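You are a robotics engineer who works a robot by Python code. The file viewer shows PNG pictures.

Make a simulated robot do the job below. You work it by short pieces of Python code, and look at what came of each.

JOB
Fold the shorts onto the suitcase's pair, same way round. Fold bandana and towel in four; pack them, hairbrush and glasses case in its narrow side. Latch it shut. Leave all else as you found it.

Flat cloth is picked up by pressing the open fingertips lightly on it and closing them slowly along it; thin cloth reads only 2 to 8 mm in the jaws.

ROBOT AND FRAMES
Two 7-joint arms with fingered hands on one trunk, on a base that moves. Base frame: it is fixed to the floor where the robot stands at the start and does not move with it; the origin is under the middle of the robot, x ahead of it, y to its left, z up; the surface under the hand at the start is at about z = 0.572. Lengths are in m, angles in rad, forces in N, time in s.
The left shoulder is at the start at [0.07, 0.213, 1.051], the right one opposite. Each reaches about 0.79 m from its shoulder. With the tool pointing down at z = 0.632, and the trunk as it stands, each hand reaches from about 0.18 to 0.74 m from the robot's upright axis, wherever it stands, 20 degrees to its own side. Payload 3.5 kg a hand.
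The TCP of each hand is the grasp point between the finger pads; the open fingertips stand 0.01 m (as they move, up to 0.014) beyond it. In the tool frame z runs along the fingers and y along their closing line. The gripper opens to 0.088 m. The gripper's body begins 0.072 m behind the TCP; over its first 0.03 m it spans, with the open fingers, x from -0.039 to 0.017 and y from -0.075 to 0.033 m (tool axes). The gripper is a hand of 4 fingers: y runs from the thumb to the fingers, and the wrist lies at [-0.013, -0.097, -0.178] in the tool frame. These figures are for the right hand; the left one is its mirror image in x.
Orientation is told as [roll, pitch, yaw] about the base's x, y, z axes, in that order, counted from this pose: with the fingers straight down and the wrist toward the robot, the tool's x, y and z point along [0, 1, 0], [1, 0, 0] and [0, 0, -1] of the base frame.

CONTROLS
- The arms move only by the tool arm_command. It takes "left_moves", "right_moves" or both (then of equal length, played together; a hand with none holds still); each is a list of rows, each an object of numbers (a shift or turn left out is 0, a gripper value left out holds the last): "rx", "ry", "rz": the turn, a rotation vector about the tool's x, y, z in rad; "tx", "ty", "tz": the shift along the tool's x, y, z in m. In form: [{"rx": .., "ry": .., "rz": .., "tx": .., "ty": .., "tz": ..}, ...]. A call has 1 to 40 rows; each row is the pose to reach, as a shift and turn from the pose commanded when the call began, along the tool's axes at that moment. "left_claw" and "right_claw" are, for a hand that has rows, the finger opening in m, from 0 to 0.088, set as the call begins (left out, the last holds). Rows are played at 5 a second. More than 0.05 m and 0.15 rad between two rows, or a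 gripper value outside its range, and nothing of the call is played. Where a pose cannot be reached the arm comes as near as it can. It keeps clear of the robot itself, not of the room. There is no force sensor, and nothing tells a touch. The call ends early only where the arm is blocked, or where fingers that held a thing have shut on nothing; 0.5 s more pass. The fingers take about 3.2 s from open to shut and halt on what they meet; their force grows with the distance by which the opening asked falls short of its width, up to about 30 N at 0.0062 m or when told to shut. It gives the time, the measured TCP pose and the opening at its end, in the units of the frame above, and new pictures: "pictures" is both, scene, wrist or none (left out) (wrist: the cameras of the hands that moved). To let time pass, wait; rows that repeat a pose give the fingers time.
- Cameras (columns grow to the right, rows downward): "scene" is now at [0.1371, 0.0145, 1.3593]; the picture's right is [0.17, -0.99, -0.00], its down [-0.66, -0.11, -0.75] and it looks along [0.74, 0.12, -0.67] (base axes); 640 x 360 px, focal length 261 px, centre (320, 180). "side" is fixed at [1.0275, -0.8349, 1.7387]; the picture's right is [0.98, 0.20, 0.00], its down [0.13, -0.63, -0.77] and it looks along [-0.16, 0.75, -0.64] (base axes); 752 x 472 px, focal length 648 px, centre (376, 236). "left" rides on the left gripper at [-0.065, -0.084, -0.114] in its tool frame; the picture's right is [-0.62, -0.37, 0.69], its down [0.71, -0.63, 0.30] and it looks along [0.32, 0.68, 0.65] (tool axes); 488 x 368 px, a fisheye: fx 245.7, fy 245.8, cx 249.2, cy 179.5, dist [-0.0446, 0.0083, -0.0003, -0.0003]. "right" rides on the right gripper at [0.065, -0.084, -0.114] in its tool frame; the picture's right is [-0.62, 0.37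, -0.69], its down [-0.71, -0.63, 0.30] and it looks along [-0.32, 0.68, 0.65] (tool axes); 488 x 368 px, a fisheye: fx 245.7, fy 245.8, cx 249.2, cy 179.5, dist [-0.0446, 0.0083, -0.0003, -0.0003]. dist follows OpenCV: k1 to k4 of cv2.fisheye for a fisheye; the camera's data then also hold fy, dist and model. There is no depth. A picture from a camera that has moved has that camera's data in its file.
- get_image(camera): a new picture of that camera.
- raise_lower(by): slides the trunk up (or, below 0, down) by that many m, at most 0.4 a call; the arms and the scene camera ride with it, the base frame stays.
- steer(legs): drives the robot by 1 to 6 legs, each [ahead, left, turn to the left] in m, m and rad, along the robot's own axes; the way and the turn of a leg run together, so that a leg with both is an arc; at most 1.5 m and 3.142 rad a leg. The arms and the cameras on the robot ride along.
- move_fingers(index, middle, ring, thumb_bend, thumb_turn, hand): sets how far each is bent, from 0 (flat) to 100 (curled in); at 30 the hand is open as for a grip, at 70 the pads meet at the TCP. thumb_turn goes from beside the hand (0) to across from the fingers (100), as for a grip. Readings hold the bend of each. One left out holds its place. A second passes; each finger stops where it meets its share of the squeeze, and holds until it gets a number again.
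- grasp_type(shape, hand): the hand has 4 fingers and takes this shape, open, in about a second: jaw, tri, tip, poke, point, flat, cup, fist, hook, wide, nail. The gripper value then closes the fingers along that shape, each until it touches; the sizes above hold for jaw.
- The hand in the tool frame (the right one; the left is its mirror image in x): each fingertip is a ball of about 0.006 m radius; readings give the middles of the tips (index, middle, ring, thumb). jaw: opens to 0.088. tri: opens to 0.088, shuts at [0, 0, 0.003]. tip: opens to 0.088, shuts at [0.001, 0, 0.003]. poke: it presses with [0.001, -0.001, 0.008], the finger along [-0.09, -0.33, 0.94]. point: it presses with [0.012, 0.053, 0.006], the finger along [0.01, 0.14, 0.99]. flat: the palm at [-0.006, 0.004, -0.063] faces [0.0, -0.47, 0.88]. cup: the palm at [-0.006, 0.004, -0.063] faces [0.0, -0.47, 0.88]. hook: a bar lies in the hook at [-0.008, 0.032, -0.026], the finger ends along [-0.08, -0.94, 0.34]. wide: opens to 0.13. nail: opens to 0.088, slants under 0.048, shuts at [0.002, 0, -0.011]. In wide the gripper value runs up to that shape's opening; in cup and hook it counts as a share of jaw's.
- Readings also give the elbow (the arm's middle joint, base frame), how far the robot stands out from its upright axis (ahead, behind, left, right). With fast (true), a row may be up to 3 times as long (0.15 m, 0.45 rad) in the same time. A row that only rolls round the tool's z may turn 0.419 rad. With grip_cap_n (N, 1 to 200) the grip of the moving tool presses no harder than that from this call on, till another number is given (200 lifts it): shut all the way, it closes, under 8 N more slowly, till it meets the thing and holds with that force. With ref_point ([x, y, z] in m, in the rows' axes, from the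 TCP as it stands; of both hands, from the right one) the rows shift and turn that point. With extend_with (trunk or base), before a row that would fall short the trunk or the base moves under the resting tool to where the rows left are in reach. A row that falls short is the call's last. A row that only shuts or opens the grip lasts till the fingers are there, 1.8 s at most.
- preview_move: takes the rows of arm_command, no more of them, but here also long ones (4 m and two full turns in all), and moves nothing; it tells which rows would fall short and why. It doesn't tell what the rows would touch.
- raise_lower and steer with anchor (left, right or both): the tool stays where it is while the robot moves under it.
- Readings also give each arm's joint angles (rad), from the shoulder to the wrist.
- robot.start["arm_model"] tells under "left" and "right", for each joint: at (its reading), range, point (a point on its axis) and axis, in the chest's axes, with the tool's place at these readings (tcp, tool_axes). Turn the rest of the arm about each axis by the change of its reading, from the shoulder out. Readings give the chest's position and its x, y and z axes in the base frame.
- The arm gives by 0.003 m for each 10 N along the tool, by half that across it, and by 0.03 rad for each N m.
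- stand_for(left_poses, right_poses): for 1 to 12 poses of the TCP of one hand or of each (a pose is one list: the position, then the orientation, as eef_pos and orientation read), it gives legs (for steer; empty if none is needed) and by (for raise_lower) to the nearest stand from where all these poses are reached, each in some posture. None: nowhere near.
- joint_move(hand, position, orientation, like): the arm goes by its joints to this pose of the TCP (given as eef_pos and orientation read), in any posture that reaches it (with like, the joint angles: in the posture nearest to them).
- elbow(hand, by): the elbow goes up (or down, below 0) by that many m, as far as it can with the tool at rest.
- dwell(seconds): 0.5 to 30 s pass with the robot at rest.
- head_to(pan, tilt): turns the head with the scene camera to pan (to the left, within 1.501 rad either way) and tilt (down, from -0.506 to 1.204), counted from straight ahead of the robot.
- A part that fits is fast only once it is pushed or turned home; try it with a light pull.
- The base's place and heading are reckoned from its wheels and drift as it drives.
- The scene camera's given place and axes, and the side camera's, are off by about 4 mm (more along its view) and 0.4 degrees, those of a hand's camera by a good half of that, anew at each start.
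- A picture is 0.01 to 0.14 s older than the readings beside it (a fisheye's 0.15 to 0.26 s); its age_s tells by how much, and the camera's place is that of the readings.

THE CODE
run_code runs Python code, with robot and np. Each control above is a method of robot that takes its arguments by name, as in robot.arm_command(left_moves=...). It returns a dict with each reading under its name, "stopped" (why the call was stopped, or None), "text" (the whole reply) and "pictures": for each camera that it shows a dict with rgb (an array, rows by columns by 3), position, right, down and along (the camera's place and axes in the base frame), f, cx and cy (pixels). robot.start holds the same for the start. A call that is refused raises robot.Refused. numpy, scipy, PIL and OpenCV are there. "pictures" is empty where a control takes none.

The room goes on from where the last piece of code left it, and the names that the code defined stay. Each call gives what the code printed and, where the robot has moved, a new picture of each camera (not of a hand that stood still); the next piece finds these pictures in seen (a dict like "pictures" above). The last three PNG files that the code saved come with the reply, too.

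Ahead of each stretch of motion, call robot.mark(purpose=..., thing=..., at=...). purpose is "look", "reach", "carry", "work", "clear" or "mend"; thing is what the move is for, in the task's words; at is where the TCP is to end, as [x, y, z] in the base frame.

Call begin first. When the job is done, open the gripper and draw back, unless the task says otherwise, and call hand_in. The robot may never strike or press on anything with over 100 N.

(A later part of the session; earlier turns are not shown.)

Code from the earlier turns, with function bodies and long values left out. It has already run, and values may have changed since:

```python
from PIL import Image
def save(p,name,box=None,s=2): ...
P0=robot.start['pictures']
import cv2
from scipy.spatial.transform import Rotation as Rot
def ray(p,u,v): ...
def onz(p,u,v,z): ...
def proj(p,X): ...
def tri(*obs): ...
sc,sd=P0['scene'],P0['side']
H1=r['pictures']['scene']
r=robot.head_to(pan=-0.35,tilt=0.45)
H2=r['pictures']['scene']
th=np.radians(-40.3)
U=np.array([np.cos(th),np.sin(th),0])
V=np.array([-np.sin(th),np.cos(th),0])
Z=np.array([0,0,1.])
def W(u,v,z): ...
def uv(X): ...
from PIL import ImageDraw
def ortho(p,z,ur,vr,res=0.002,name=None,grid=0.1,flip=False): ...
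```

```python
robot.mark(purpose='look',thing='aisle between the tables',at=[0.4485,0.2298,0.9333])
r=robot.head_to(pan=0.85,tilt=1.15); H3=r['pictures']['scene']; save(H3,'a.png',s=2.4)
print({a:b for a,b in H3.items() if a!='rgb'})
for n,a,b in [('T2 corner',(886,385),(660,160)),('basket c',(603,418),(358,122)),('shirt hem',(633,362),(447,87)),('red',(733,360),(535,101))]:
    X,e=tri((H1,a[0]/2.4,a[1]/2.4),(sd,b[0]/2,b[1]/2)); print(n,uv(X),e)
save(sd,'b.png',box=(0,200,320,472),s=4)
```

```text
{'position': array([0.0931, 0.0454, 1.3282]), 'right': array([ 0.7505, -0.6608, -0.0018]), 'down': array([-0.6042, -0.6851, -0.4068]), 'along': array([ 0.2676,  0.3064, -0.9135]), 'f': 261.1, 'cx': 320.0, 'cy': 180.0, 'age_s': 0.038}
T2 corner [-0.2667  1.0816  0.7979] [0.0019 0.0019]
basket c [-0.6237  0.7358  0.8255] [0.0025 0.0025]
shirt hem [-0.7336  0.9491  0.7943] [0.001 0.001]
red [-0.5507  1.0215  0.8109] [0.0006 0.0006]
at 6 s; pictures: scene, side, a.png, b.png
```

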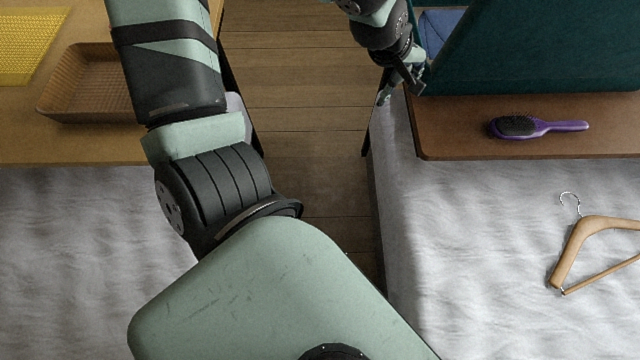

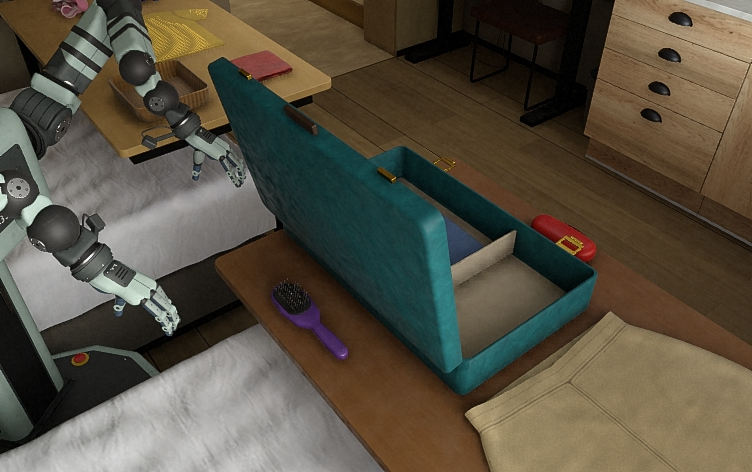

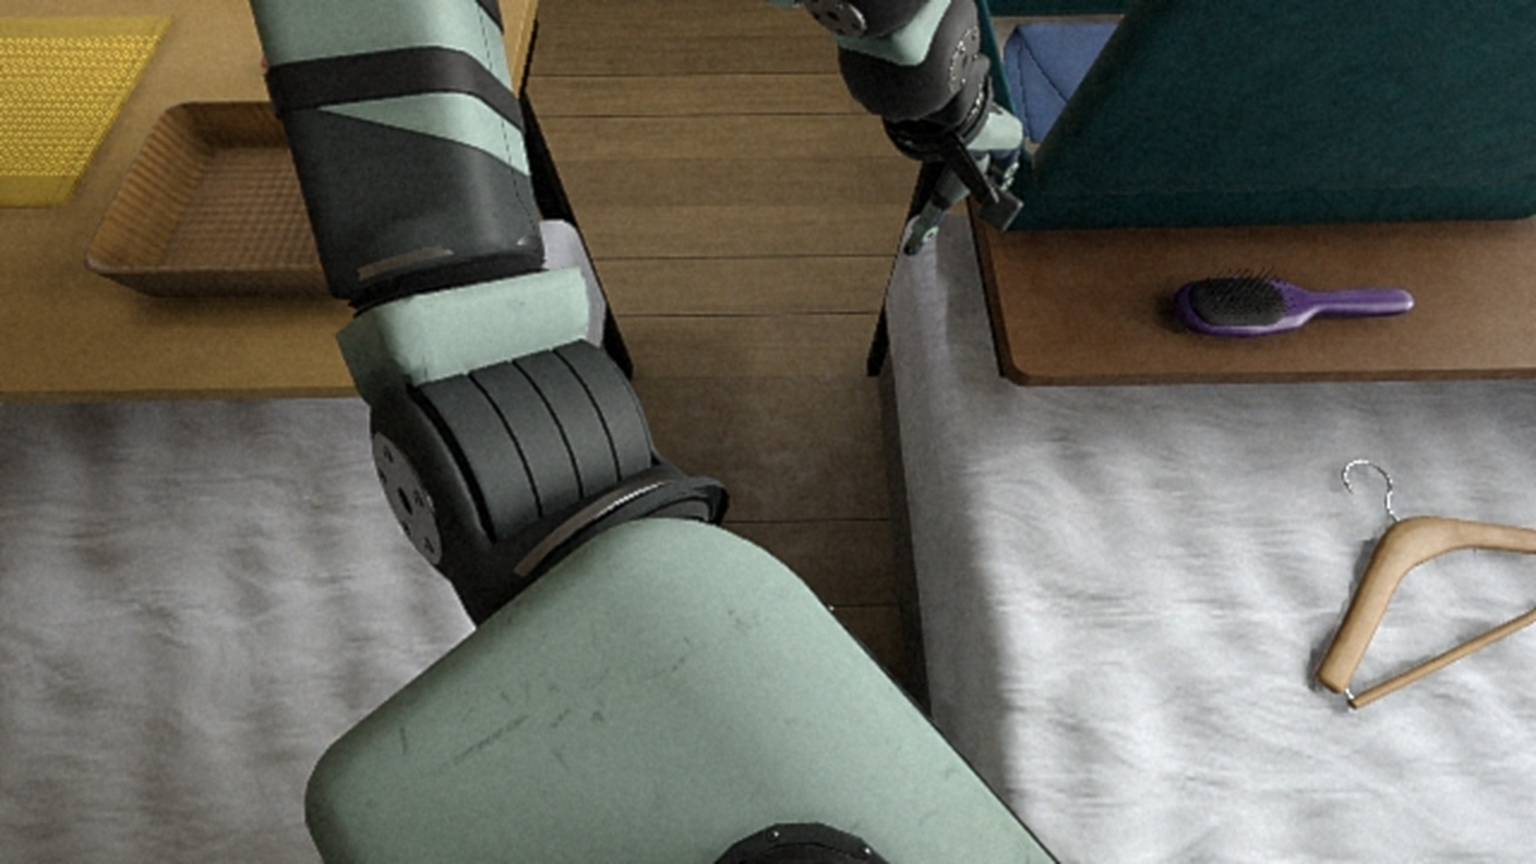

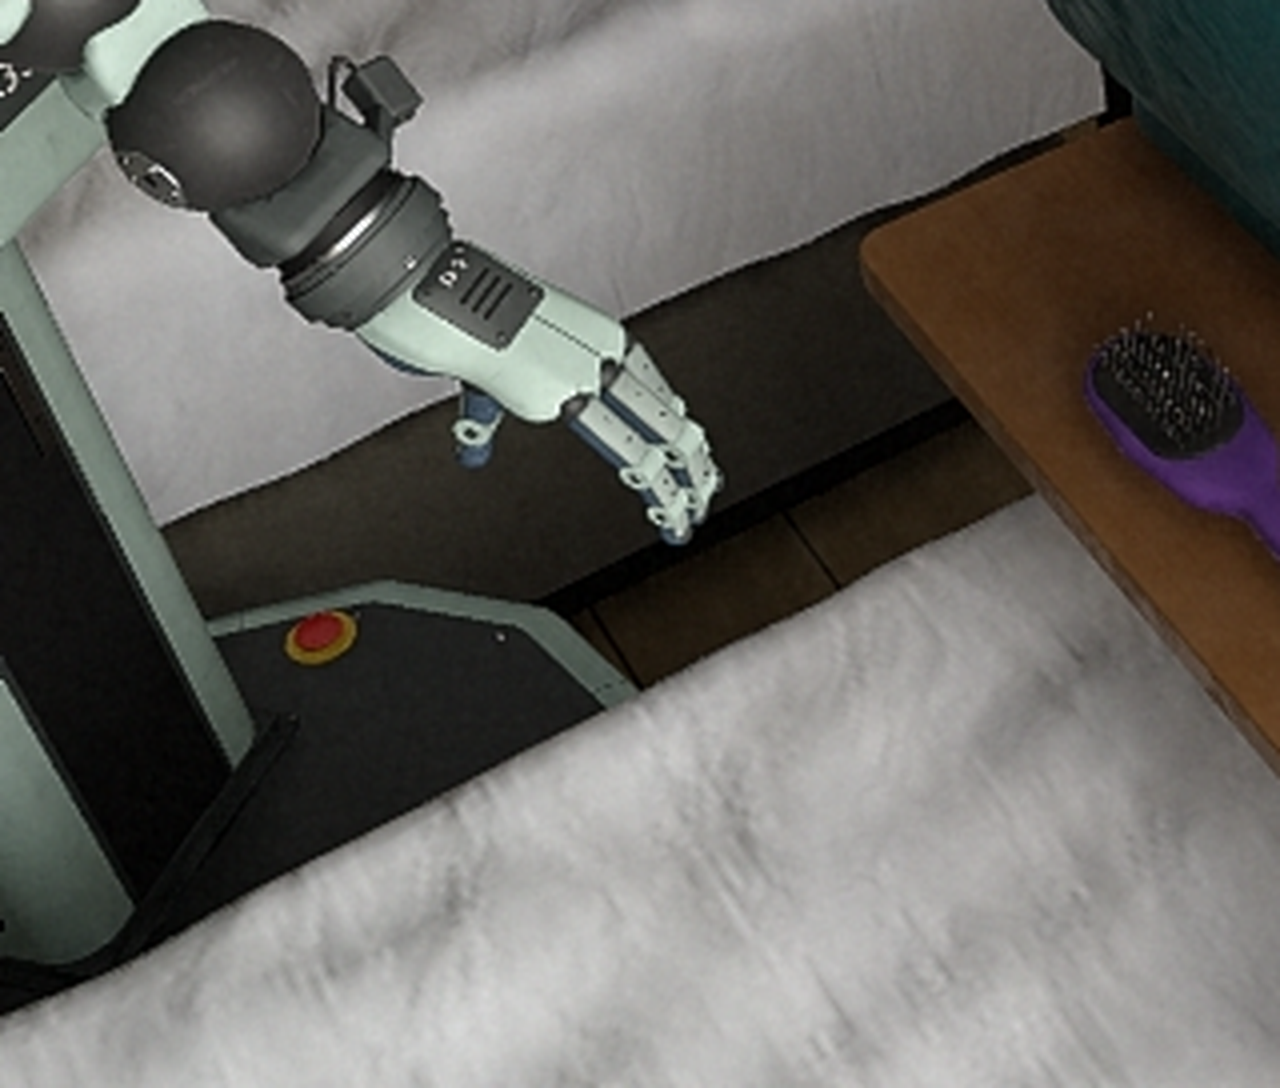

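```python
for n,a in [('left leg',(633,378)),('right leg',(872,373))]:
    print(n,uv(onz(H3,a[0]/2.4,a[1]/2.4,0)))
for z in (0.1,0.2,0.25,0.3,0.35,0.4):
    print(z,[onz(sd,a/4,200+b/4,z)[:2].round(3) for a,b in [(212,622),(390,580),(548,606),(640,690)]], [round(float(np.hypot(*onz(sd,a/4,200+b/4,z)[:2])),3) for a,b in [(212,622),(390,580),(548,606),(640,690)]])
for z in (0.0,0.1,0.15,0.3,0.4,0.45,0.5,0.57):
    print(z,'Rbed dark edge',uv(onz(H3,905/2.4,660/2.4,z))[:2],uv(onz(H3,885/2.4,450/2.4,z))[:2],'R sheet',uv(onz(H3,922/2.4,660/2.4,z))[:2],'| side R sil',uv(onz(sd,640/4,200+690/4,z))[:2],'| L sheet hem',uv(onz(sd,625/4,200+318/4,z))[:2],'L frame',uv(onz(sd,740/4,200+500/4,z))[:2],'H3 Lsheet',uv(onz(H3,605/2.4,310/2.4,z))[:2])
ortho(H3,0.795,(-0.9,0.9),(-0.1,1.2),0.0015,'a.png')
save(H3,'b.png',box=(200,0,440,300),s=4)
im=(np.clip((H3['rgb']/255.)**0.5,0,1)*255).astype('u1'); save(im,'b.png',box=(200,0,440,300),s=4)
im=(np.clip((sd['rgb']/255.)**0.5,0,1)*255).astype('u1'); save(im,'c.png',box=(0,100,360,472),s=3.3)
```

```text
left leg [-0.2729  0.8352  0.    ]
right leg [0.3049 0.8377 0.    ]
0.1 [array([-0.271,  0.282]), array([-0.153,  0.352]), array([-0.013,  0.353]), array([0.098, 0.289])] [0.391, 0.384, 0.353, 0.306]
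0.2 [array([-0.192,  0.214]), array([-0.081,  0.279]), array([0.05, 0.28]), array([0.155, 0.221])] [0.287, 0.291, 0.285, 0.27]
0.25 [array([-0.152,  0.18 ]), array([-0.045,  0.243]), array([0.082, 0.244]), array([0.183, 0.187])] [0.236, 0.247, 0.258, 0.262]
0.3 [array([-0.112,  0.146]), array([-0.009,  0.207]), array([0.114, 0.208]), array([0.212, 0.152])] [0.184, 0.207, 0.237, 0.261]
0.35 [array([-0.073,  0.112]), array([0.027, 0.171]), array([0.145, 0.172]), array([0.24 , 0.118])] [0.133, 0.173, 0.225, 0.268]
0.4 [array([-0.033,  0.078]), array([0.063, 0.134]), array([0.177, 0.135]), array([0.269, 0.084])] [0.084, 0.148, 0.223, 0.281]
0.0 Rbed dark edge [0.3144 0.1829] [0.3173 0.636 ] R sheet [0.3483 0.1823] | side R sil [-0.1998  0.3   ] | L sheet hem [-0.6327  0.4737] L frame [-0.3456  0.4586] H3 Lsheet [-0.3577  1.0337]
0.1 Rbed dark edge [0.2938 0.1763] [0.2965 0.5952] R sheet [0.3252 0.1757] | side R sil [-0.1121  0.2844] | L sheet hem [-0.5202  0.448 ] L frame [-0.2496  0.4338] H3 Lsheet [-0.3276  0.963 ]
0.15 Rbed dark edge [0.2836 0.173 ] [0.2862 0.5748] R sheet [0.3137 0.1724] | side R sil [-0.0683  0.2766] | L sheet hem [-0.4639  0.4352] L frame [-0.2016  0.4214] H3 Lsheet [-0.3126  0.9277]
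0.3 Rbed dark edge [0.2528 0.163 ] [0.255  0.5137] R sheet [0.279  0.1625] | side R sil [0.0631 0.2531] | L sheet hem [-0.2952  0.3967] L frame [-0.0575  0.3843] H3 Lsheet [-0.2675  0.8216]
0.4 Rbed dark edge [0.2322 0.1564] [0.2343 0.473 ] R sheet [0.2559 0.1559] | side R sil [0.1507 0.2374] | L sheet hem [-0.1826  0.3711] L frame [0.0385 0.3595] H3 Lsheet [-0.2374  0.7509]
0.45 Rbed dark edge [0.222  0.1531] [0.2239 0.4526] R sheet [0.2444 0.1526] | side R sil [0.1945 0.2296] | L sheet hem [-0.1264  0.3583] L frame [0.0865 0.3471] H3 Lsheet [-0.2224  0.7156]
0.5 Rbed dark edge [0.2117 0.1498] [0.2135 0.4323] R sheet [0.2329 0.1494] | side R sil [0.2383 0.2218] | L sheet hem [-0.0701  0.3455] L frame [0.1345 0.3347] H3 Lsheet [-0.2074  0.6803]
0.57 Rbed dark edge [0.1973 0.1451] [0.199  0.4037] R sheet [0.2167 0.1448] | side R sil [0.2997 0.2108] | L sheet hem [0.0086 0.3275] L frame [0.2017 0.3174] H3 Lsheet [-0.1863  0.6308]
at 6 s; pictures: a.png, b.png, c.png
```

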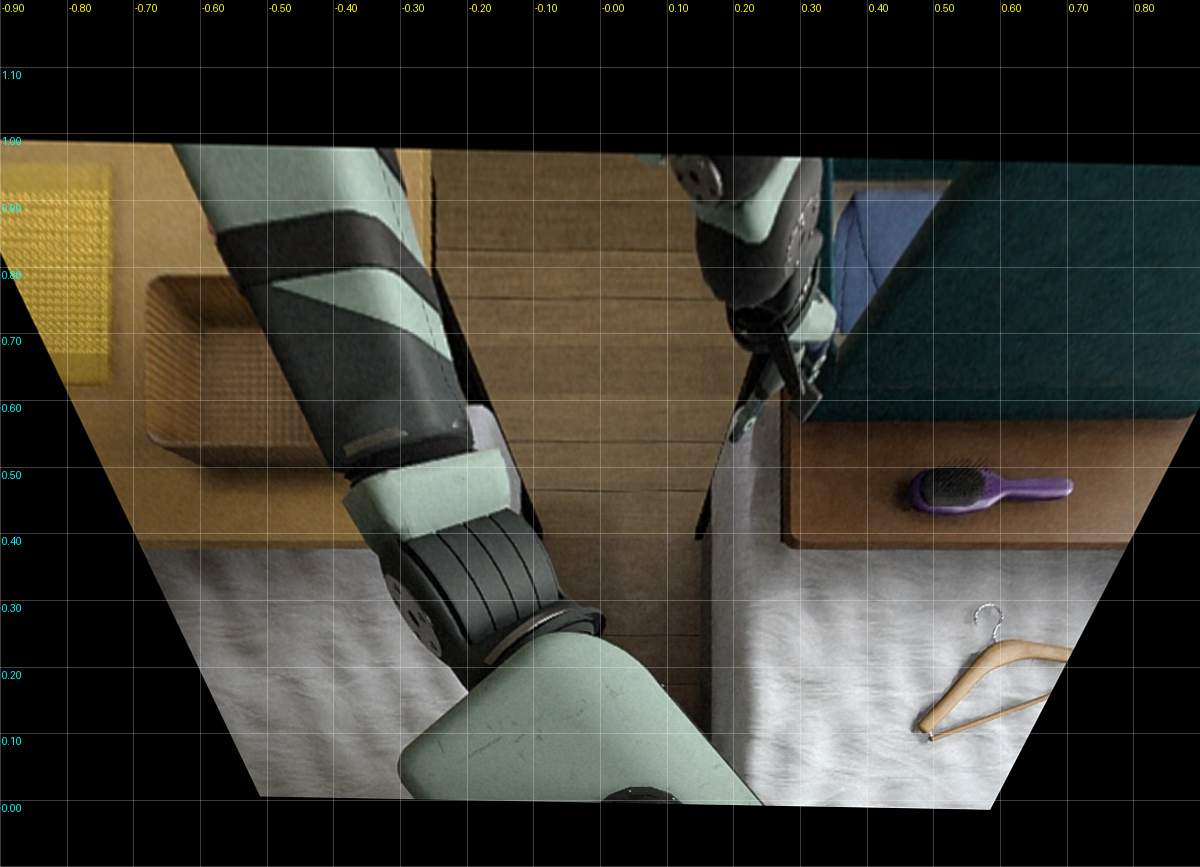

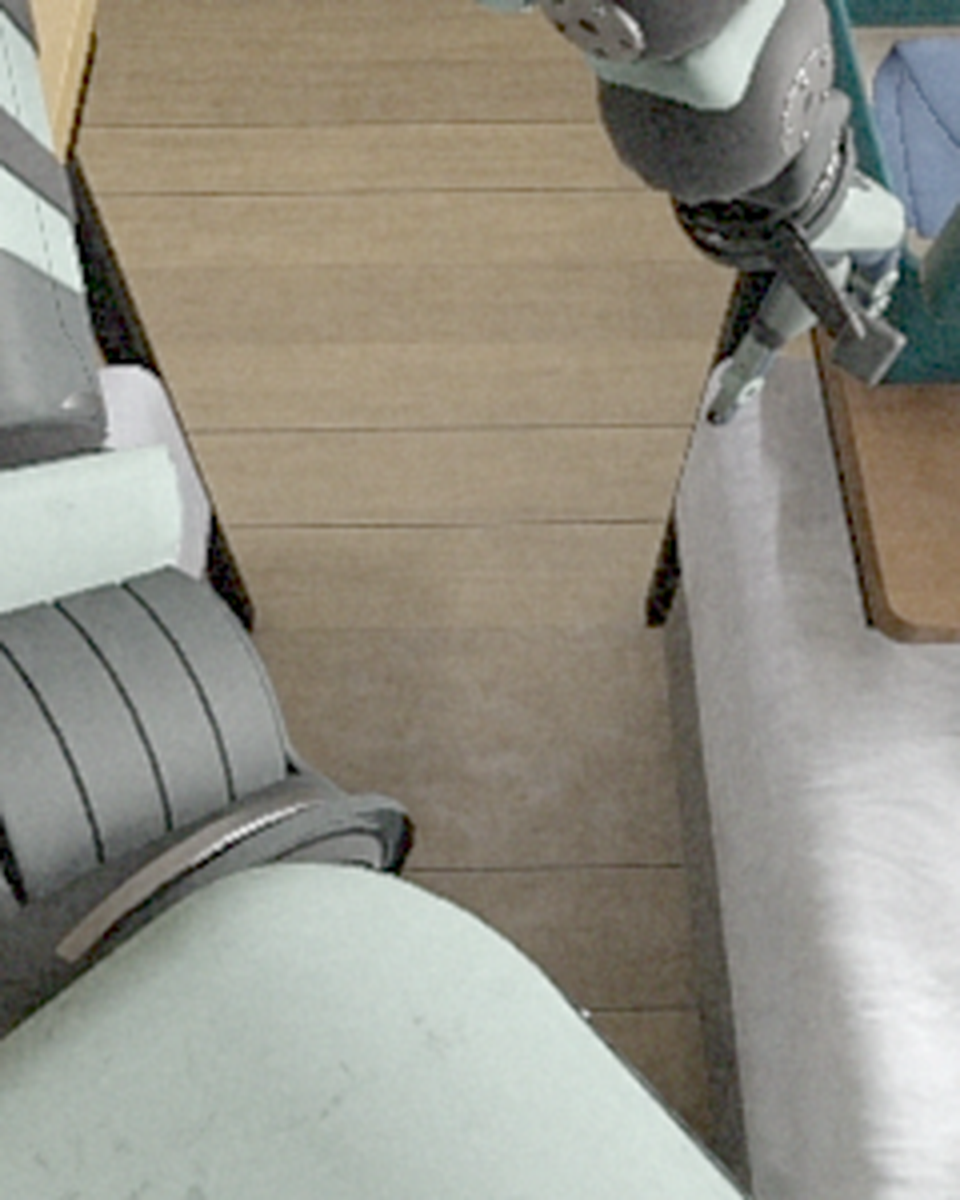

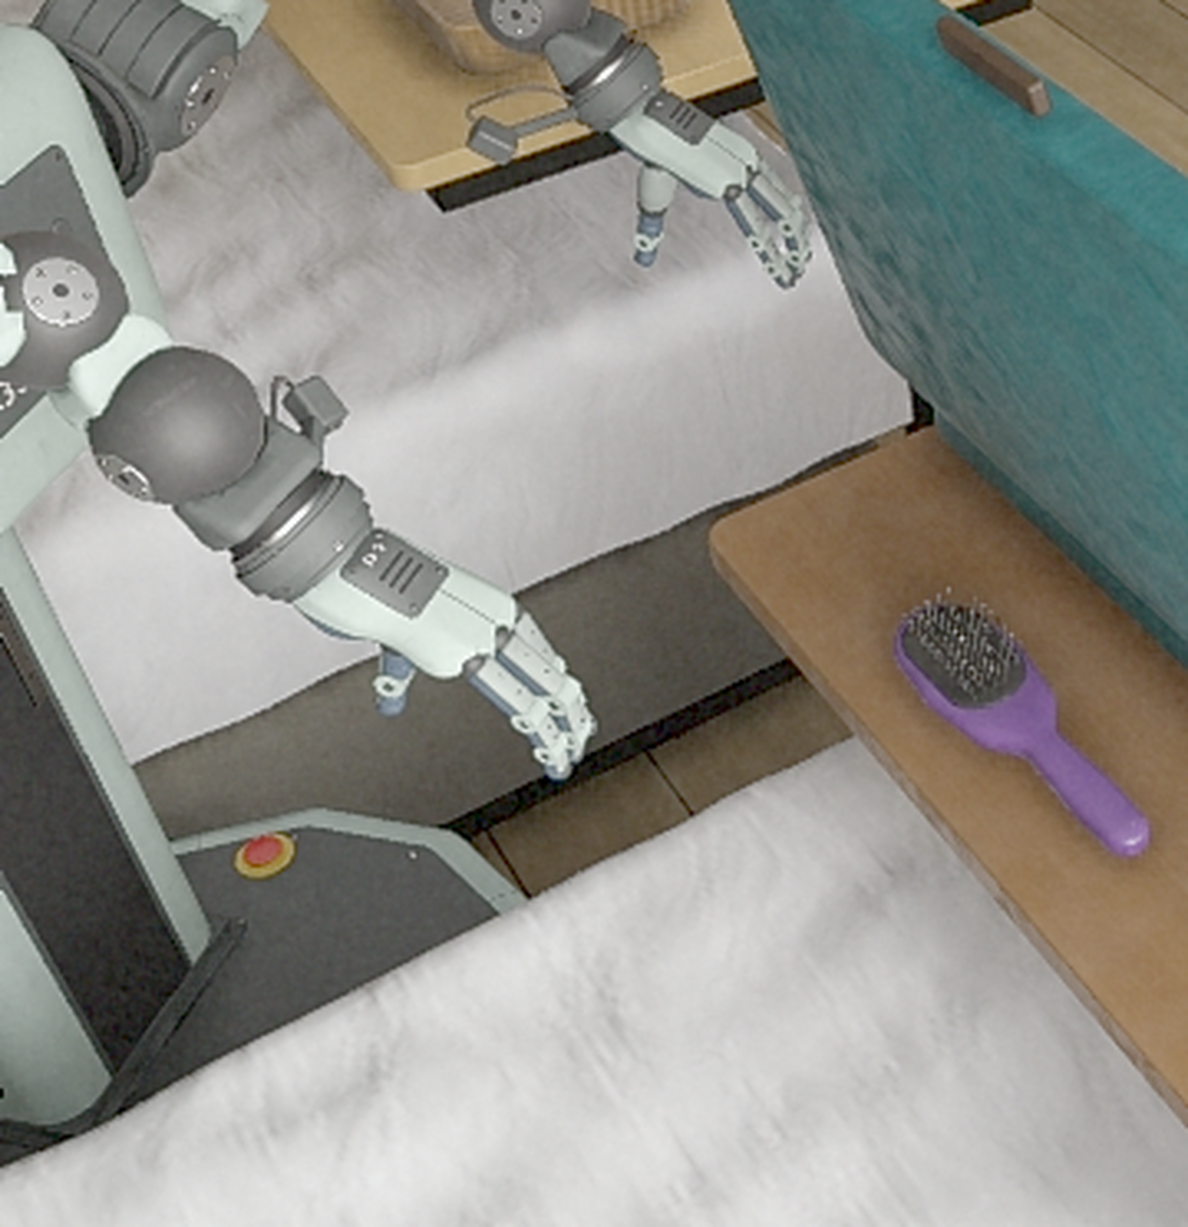

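```python
R0=np.array([[0,1,0],[1,0,0],[0,0,-1.]]).T
def o2R(o): return Rot.from_euler('xyz',o).as_matrix()@R0
def R2o(R): return Rot.from_matrix(R@R0.T).as_euler('xyz')
def Rz(a): return Rot.from_rotvec([0,0,a]).as_matrix()
def Ra(ax,a): ax=np.array(ax,float); return Rot.from_rotvec(ax/np.linalg.norm(ax)*a).as_matrix()
def TR(yaw_uv,tilt=0,roll=0):
    # yaw_uv: direction (deg, from +u toward +v) of tool y; tilt>0: fingers lean forward (toward tool y); roll about tool y
    R=Rz(th+np.radians(yaw_uv))@R0
    return R@Ra([1,0,0],-np.radians(tilt))@Ra([0,1,0],np.radians(roll))
S=dict(r); CMD={}
def sync(hs=('left','right')):
    for h in hs: CMD[h]=(np.array(S[h+'_eef_pos']),o2R(S[h+'_orientation']))
sync()
def upd(r):
    global S
    S=dict(r); return r
def brief(r=None):
    r=r or S
    print('t',r['t'],'stopped',r['stopped'],'base',uv(list(r['robot x, y, heading'][:2])+[0])[:2],round(np.degrees(r['robot x, y, heading'][2]-th),1),'chest z',r['chest position'][2])
    for h in ('left','right'):
        p=np.array(r[h+'_eef_pos']);R=o2R(r[h+'_orientation'])
        print(' ',h,uv(p),'err',(uv(p-CMD[h][0])*1000).round(1),'rot err',round(np.degrees(Rot.from_matrix(R@CMD[h][1].T).magnitude()),1),'open',r[h+'_opening'],'elb',uv(r[h+'_elbow']).round(2),'q',r[h+'_joint angles'])
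def path(h,wps,ts=None):
    P=[CMD[h]]+[(np.array(p,float),R) for p,R in wps]
    return P
def seglen(a,b,step,rstep): return max(np.linalg.norm(b[0]-a[0])/step,Rot.from_matrix(a[1].T@b[1]).magnitude()/rstep)
def lerp(a,b,s): return (a[0]+(b[0]-a[0])*s, a[1]@Rot.from_rotvec(Rot.from_matrix(a[1].T@b[1]).as_rotvec()*s).as_matrix())
def plan(left=None,right=None,step=0.04,rstep=0.13):
    hs={h:path(h,w) for h,w in (('left',left),('right',right)) if w}
    n=max(len(p) for p in hs.values())
    for p in hs.values():
        while len(p)<n: p.append(p[-1])
    out={h:[] for h in hs}
    for i in range(n-1):
        st=step[i] if isinstance(step,(list,tuple)) else step
        k=max(1,int(np.ceil(max(seglen(p[i],p[i+1],st,rstep) for p in hs.values())-1e-6)))
        for h,p in hs.items(): out[h]+=[lerp(p[i],p[i+1],(j+1)/k) for j in range(k)]
    return out
def torows(h,poses):
    p0,Rc=CMD[h];rows=[]
    for p,R in poses:
        t=Rc.T@(p-p0);w=Rot.from_matrix(Rc.T@R).as_rotvec()
        rows.append(dict(tx=float(t[0]),ty=float(t[1]),tz=float(t[2]),rx=float(w[0]),ry=float(w[1]),rz=float(w[2])))
    return rows
def prev(left=None,right=None,step=0.04,rstep=0.13):
    pl=plan(left,right,step,rstep)
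    if max(len(v) for v in pl.values())>40: pl=plan(left,right,0.15,0.45)
    r=robot.preview_move(**{h+'_moves':torows(h,v) for h,v in pl.items()}); print(r['text']); return r
def play(pl,lc=None,rc=None,pics=None,**kw):
    n=len(next(iter(pl.values())))
    for i in range(0,n,40):
        a={h+'_moves':torows(h,v[i:i+40]) for h,v in pl.items()}
        if lc is not None and i==0: a['left_claw']=lc
        if rc is not None and i==0: a['right_claw']=rc
        if pics and i+40>=n: a['pictures']=pics
        r=upd(robot.arm_command(**a,**kw))
        for h,v in pl.items(): CMD[h]=v[i:i+40][-1]
        if r['stopped']:
            print('STOPPED',r['stopped']); brief(); sync(list(pl)); break
    return r
def go(left=None,right=None,step=0.04,rstep=0.13,hold=0,**kw):
    pl=plan(left,right,step,rstep)
    for v in pl.values(): v+= [v[-1]]*hold
    return play(pl,**kw)
def mark(purpose,thing,at): robot.mark(purpose=purpose,thing=thing,at=[float(x) for x in at])
AM=robot.start['arm_model']
def FK(h,q):
    m=AM[h];pts=np.array(m['point']+[m['tcp']],float);ax=np.array(m['axis'],float);R=np.array(m['tool_axes']).T
    for i in range(7):
        M=Ra(ax[i],q[i]-m['at'][i]);c=pts[i].copy()
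        pts[i+1:]=(pts[i+1:]-c)@M.T+c;ax[i+1:]=ax[i+1:]@M.T;R=M@R
    return pts,R
save(H3,'a.png',box=(470,95,610,155),s=9); save(sd,'b.png',box=(255,265,365,370),s=9); save(P0['right'],'c.png',box=(70,20,230,100),s=8)
print(uv(tri((H3,1413/2.4,299/2.4),(sd,693/2,716/2))[0]))
prev(right=[(W(0.60,0.40,0.87),TR(90)),(W(0.60,0.465,0.81),TR(90))])
```

```text
[0.6883 0.4557 0.8116]
right hand would fall short: row 8, 9, 10 (row 8: the arm is stretched; short by 0.031 m and 0.0 rad; no clear posture reaches the last pose from here; it does with the base 0.1 m ahead and 0.0 to the left; with extend_with the robot looks for a place from which the rows are in reach)
right fingertips at the last pose, as now bent (base frame): [[0.785, 0.007, 0.809], [0.796, -0.001, 0.808], [0.807, -0.01, 0.811], [0.725, -0.071, 0.81]]
at 6 s; pictures: scene, side, a.png, b.png, c.png
```

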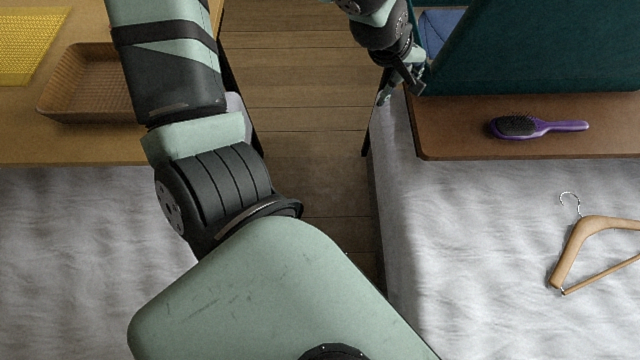

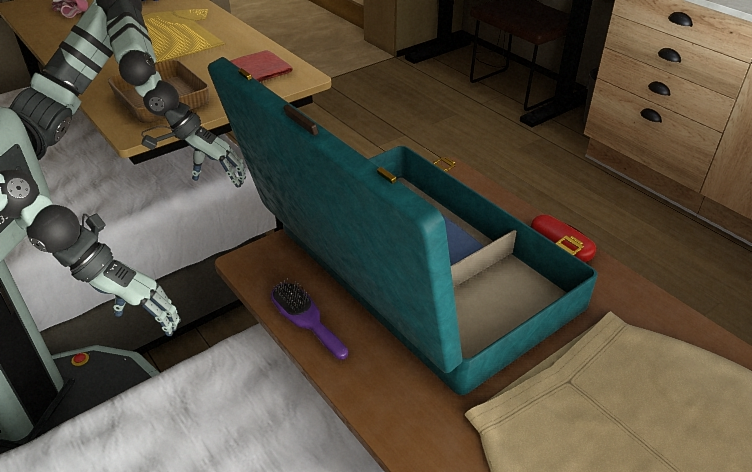

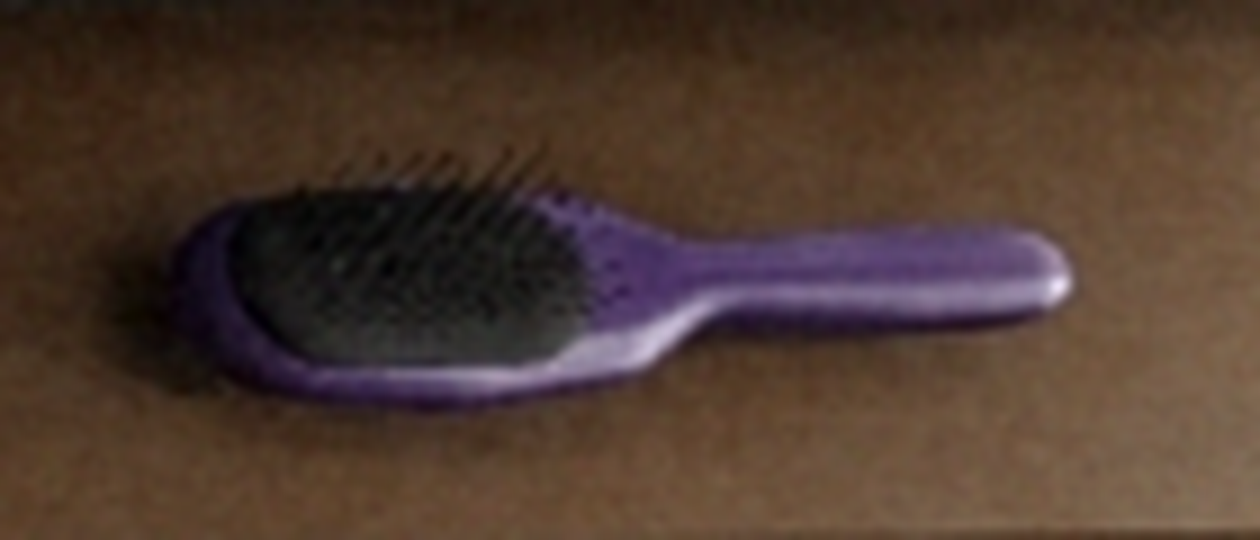

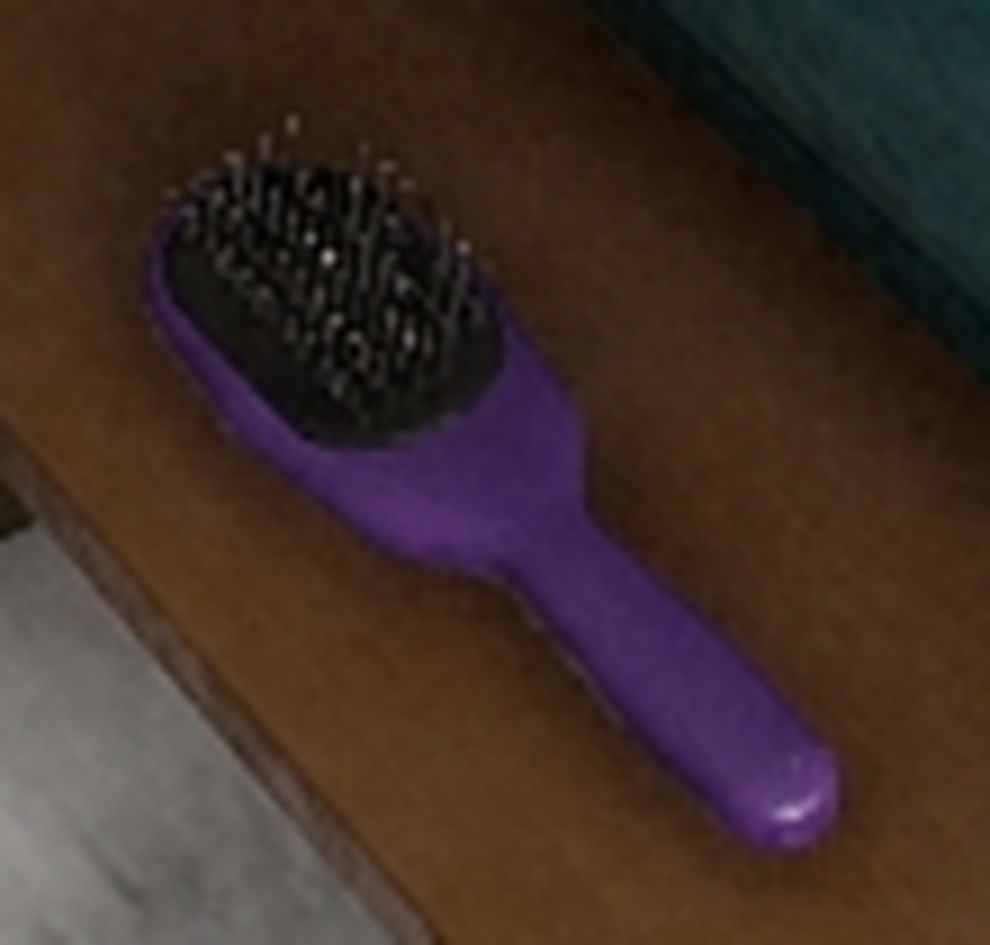

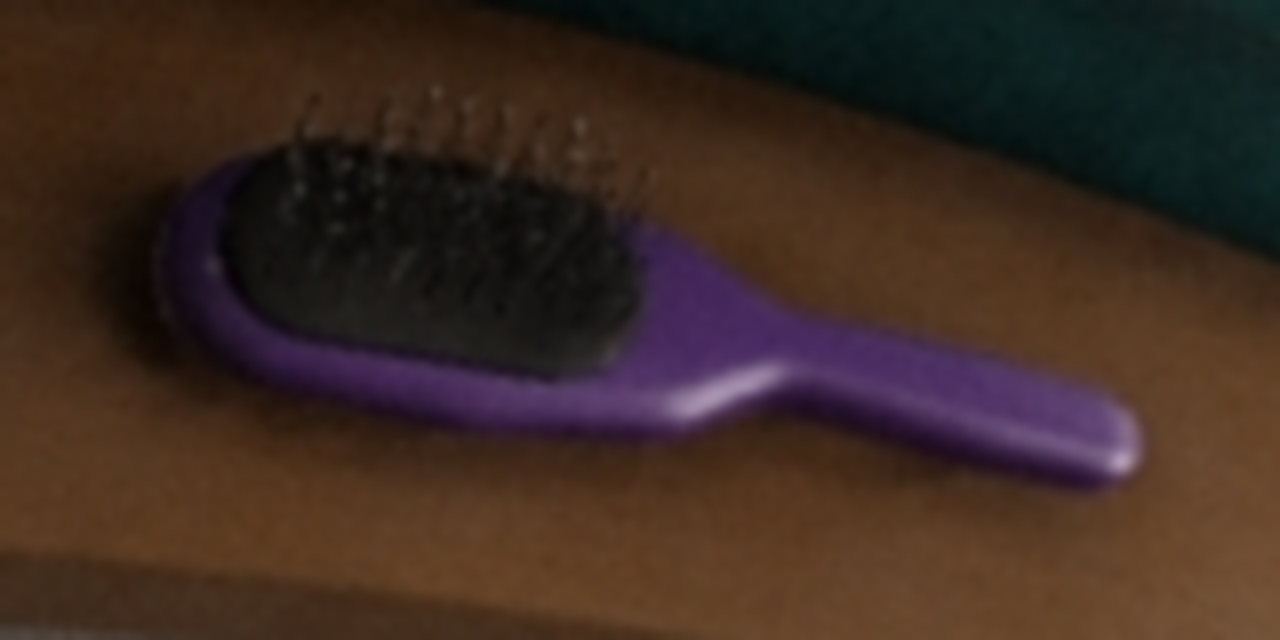

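```python
def basepose(r=None):
    x,y,h=(r or S)['robot x, y, heading']; return np.array([x,y]),h
def leg(p0,h0,p1,h1):
    d=Rz(-h0)[:2,:2]@(p1-p0); t=h1-h0
    if abs(t)>1e-4:
        Vm=np.array([[np.sin(t),-(1-np.cos(t))],[1-np.cos(t),np.sin(t)]])/t; d=np.linalg.solve(Vm,d)
    return [float(d[0]),float(d[1]),float(t)]
def drive(*targets,**kw):
    p,h=basepose(); L=[]
    for u,v,hd in targets:
        p1=W(u,v,0)[:2]; h1=th+np.radians(hd); h1=h+(h1-h+np.pi)%(2*np.pi)-np.pi
        L.append(leg(p,h,p1,h1)); p,h=p1,h1
    r=upd(robot.steer(legs=L,**kw)); sync(); print(np.round(L,3)); brief(); return r
mark('reach','hairbrush',W(0.48,0.38,0.96))
r=drive((0.008,0.125,49)); H4=r['pictures']['scene']; save(H4,'a.png',s=2.4)
prev(right=[(W(0.605,0.42,0.88),TR(92)),(W(0.605,0.452,0.807),TR(92))])
```

```text
[[0.098 0.085 0.153]]
t 7.7 stopped None base [0.0077 0.1234] 49.2 chest z 1.0513
  left [0.1272 0.616  0.9341] err [0. 0. 0.] rot err 0.0 open 0.0877 elb [-0.19  0.54  1.23] q [2.653, 0.846, 0.759, 2.307, 1.035, 0.094, -0.253]
  right [0.4923 0.381  0.9613] err [0. 0. 0.] rot err 0.0 open 0.0877 elb [0.42 0.05 1.26] q [2.627, 0.607, 0.696, 2.032, 0.864, -0.051, -0.283]
every row is in reach
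right fingertips at the last pose, as now bent (base frame): [[0.78, -0.005, 0.806], [0.791, -0.013, 0.805], [0.802, -0.022, 0.808], [0.722, -0.086, 0.807]]
at 8 s; pictures: scene, right, left, side, a.png
```

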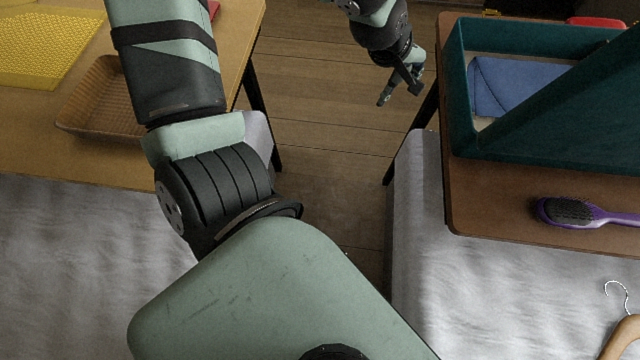

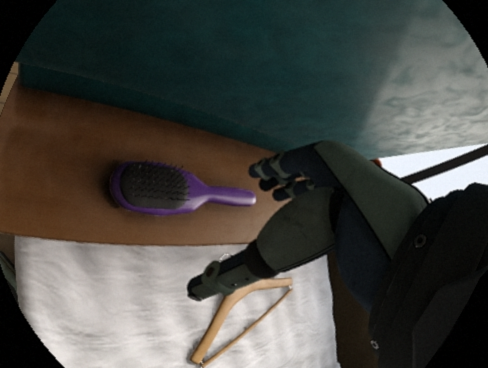

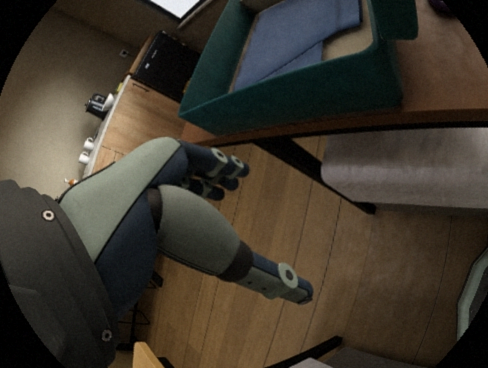

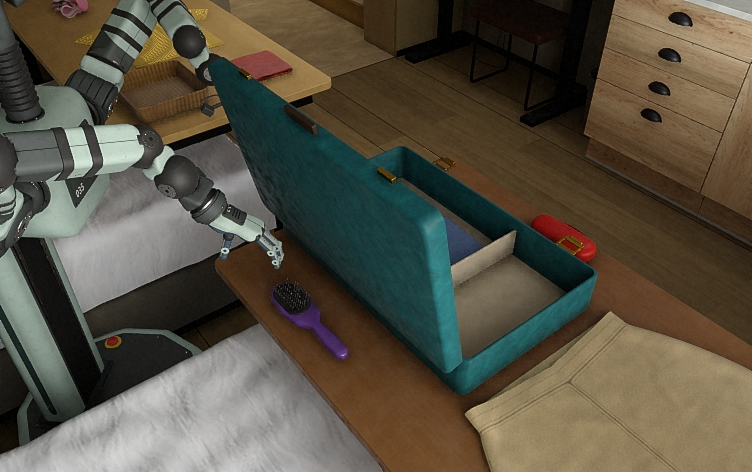

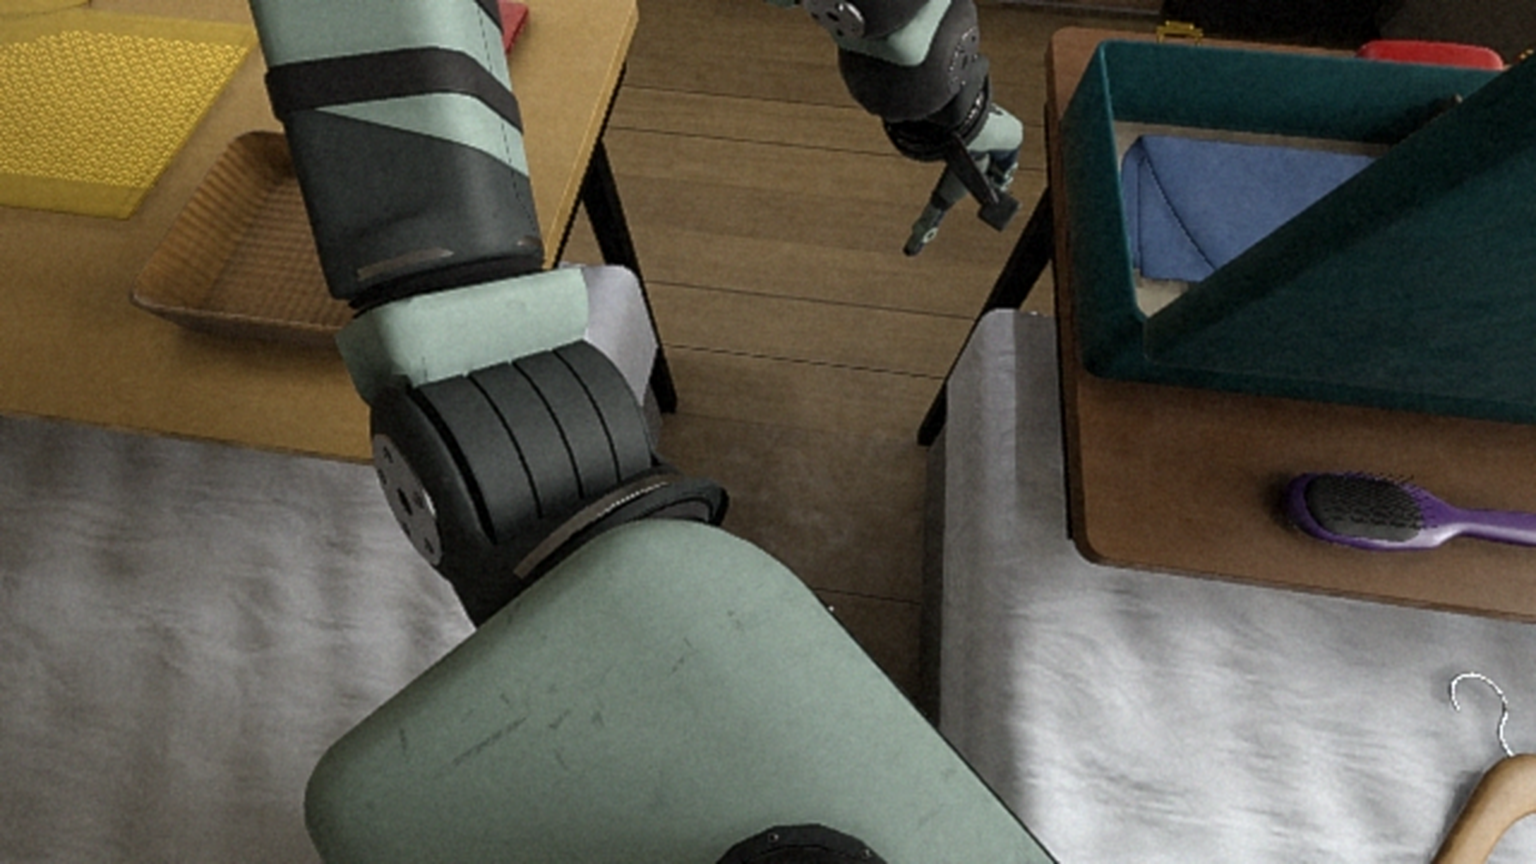

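```python
RW1=seen['right']; LW1=seen['left']
mark('reach','hairbrush',W(0.61,0.44,0.86))
r=go(right=[(W(0.61,0.44,0.86),TR(92))],rc=0.06,pics='wrist'); brief()
RW2=robot.get_image(camera='right')['pictures']['right']
save(RW2,'a.png',s=3); save(RW1,'b.png',s=3); save(LW1,'c.png',box=(160,0,440,160),s=5)
```

```text
t 9.5 stopped None base [0.0077 0.1234] 49.2 chest z 1.0513
  left [0.127  0.6158 0.9343] err [-0.2 -0.1  0.2] rot err 0.1 open 0.0877 elb [-0.19  0.54  1.23] q [2.655, 0.848, 0.759, 2.309, 1.037, 0.094, -0.253]
  right [0.6103 0.4398 0.8612] err [ 0.3 -0.2  1.2] rot err 0.4 open 0.0586 elb [0.48 0.11 1.16] q [2.107, 0.602, 0.564, 1.267, 0.253, -0.55, -1.272]
at 9 s; pictures: scene, right, side, a.png, b.png, c.png
```

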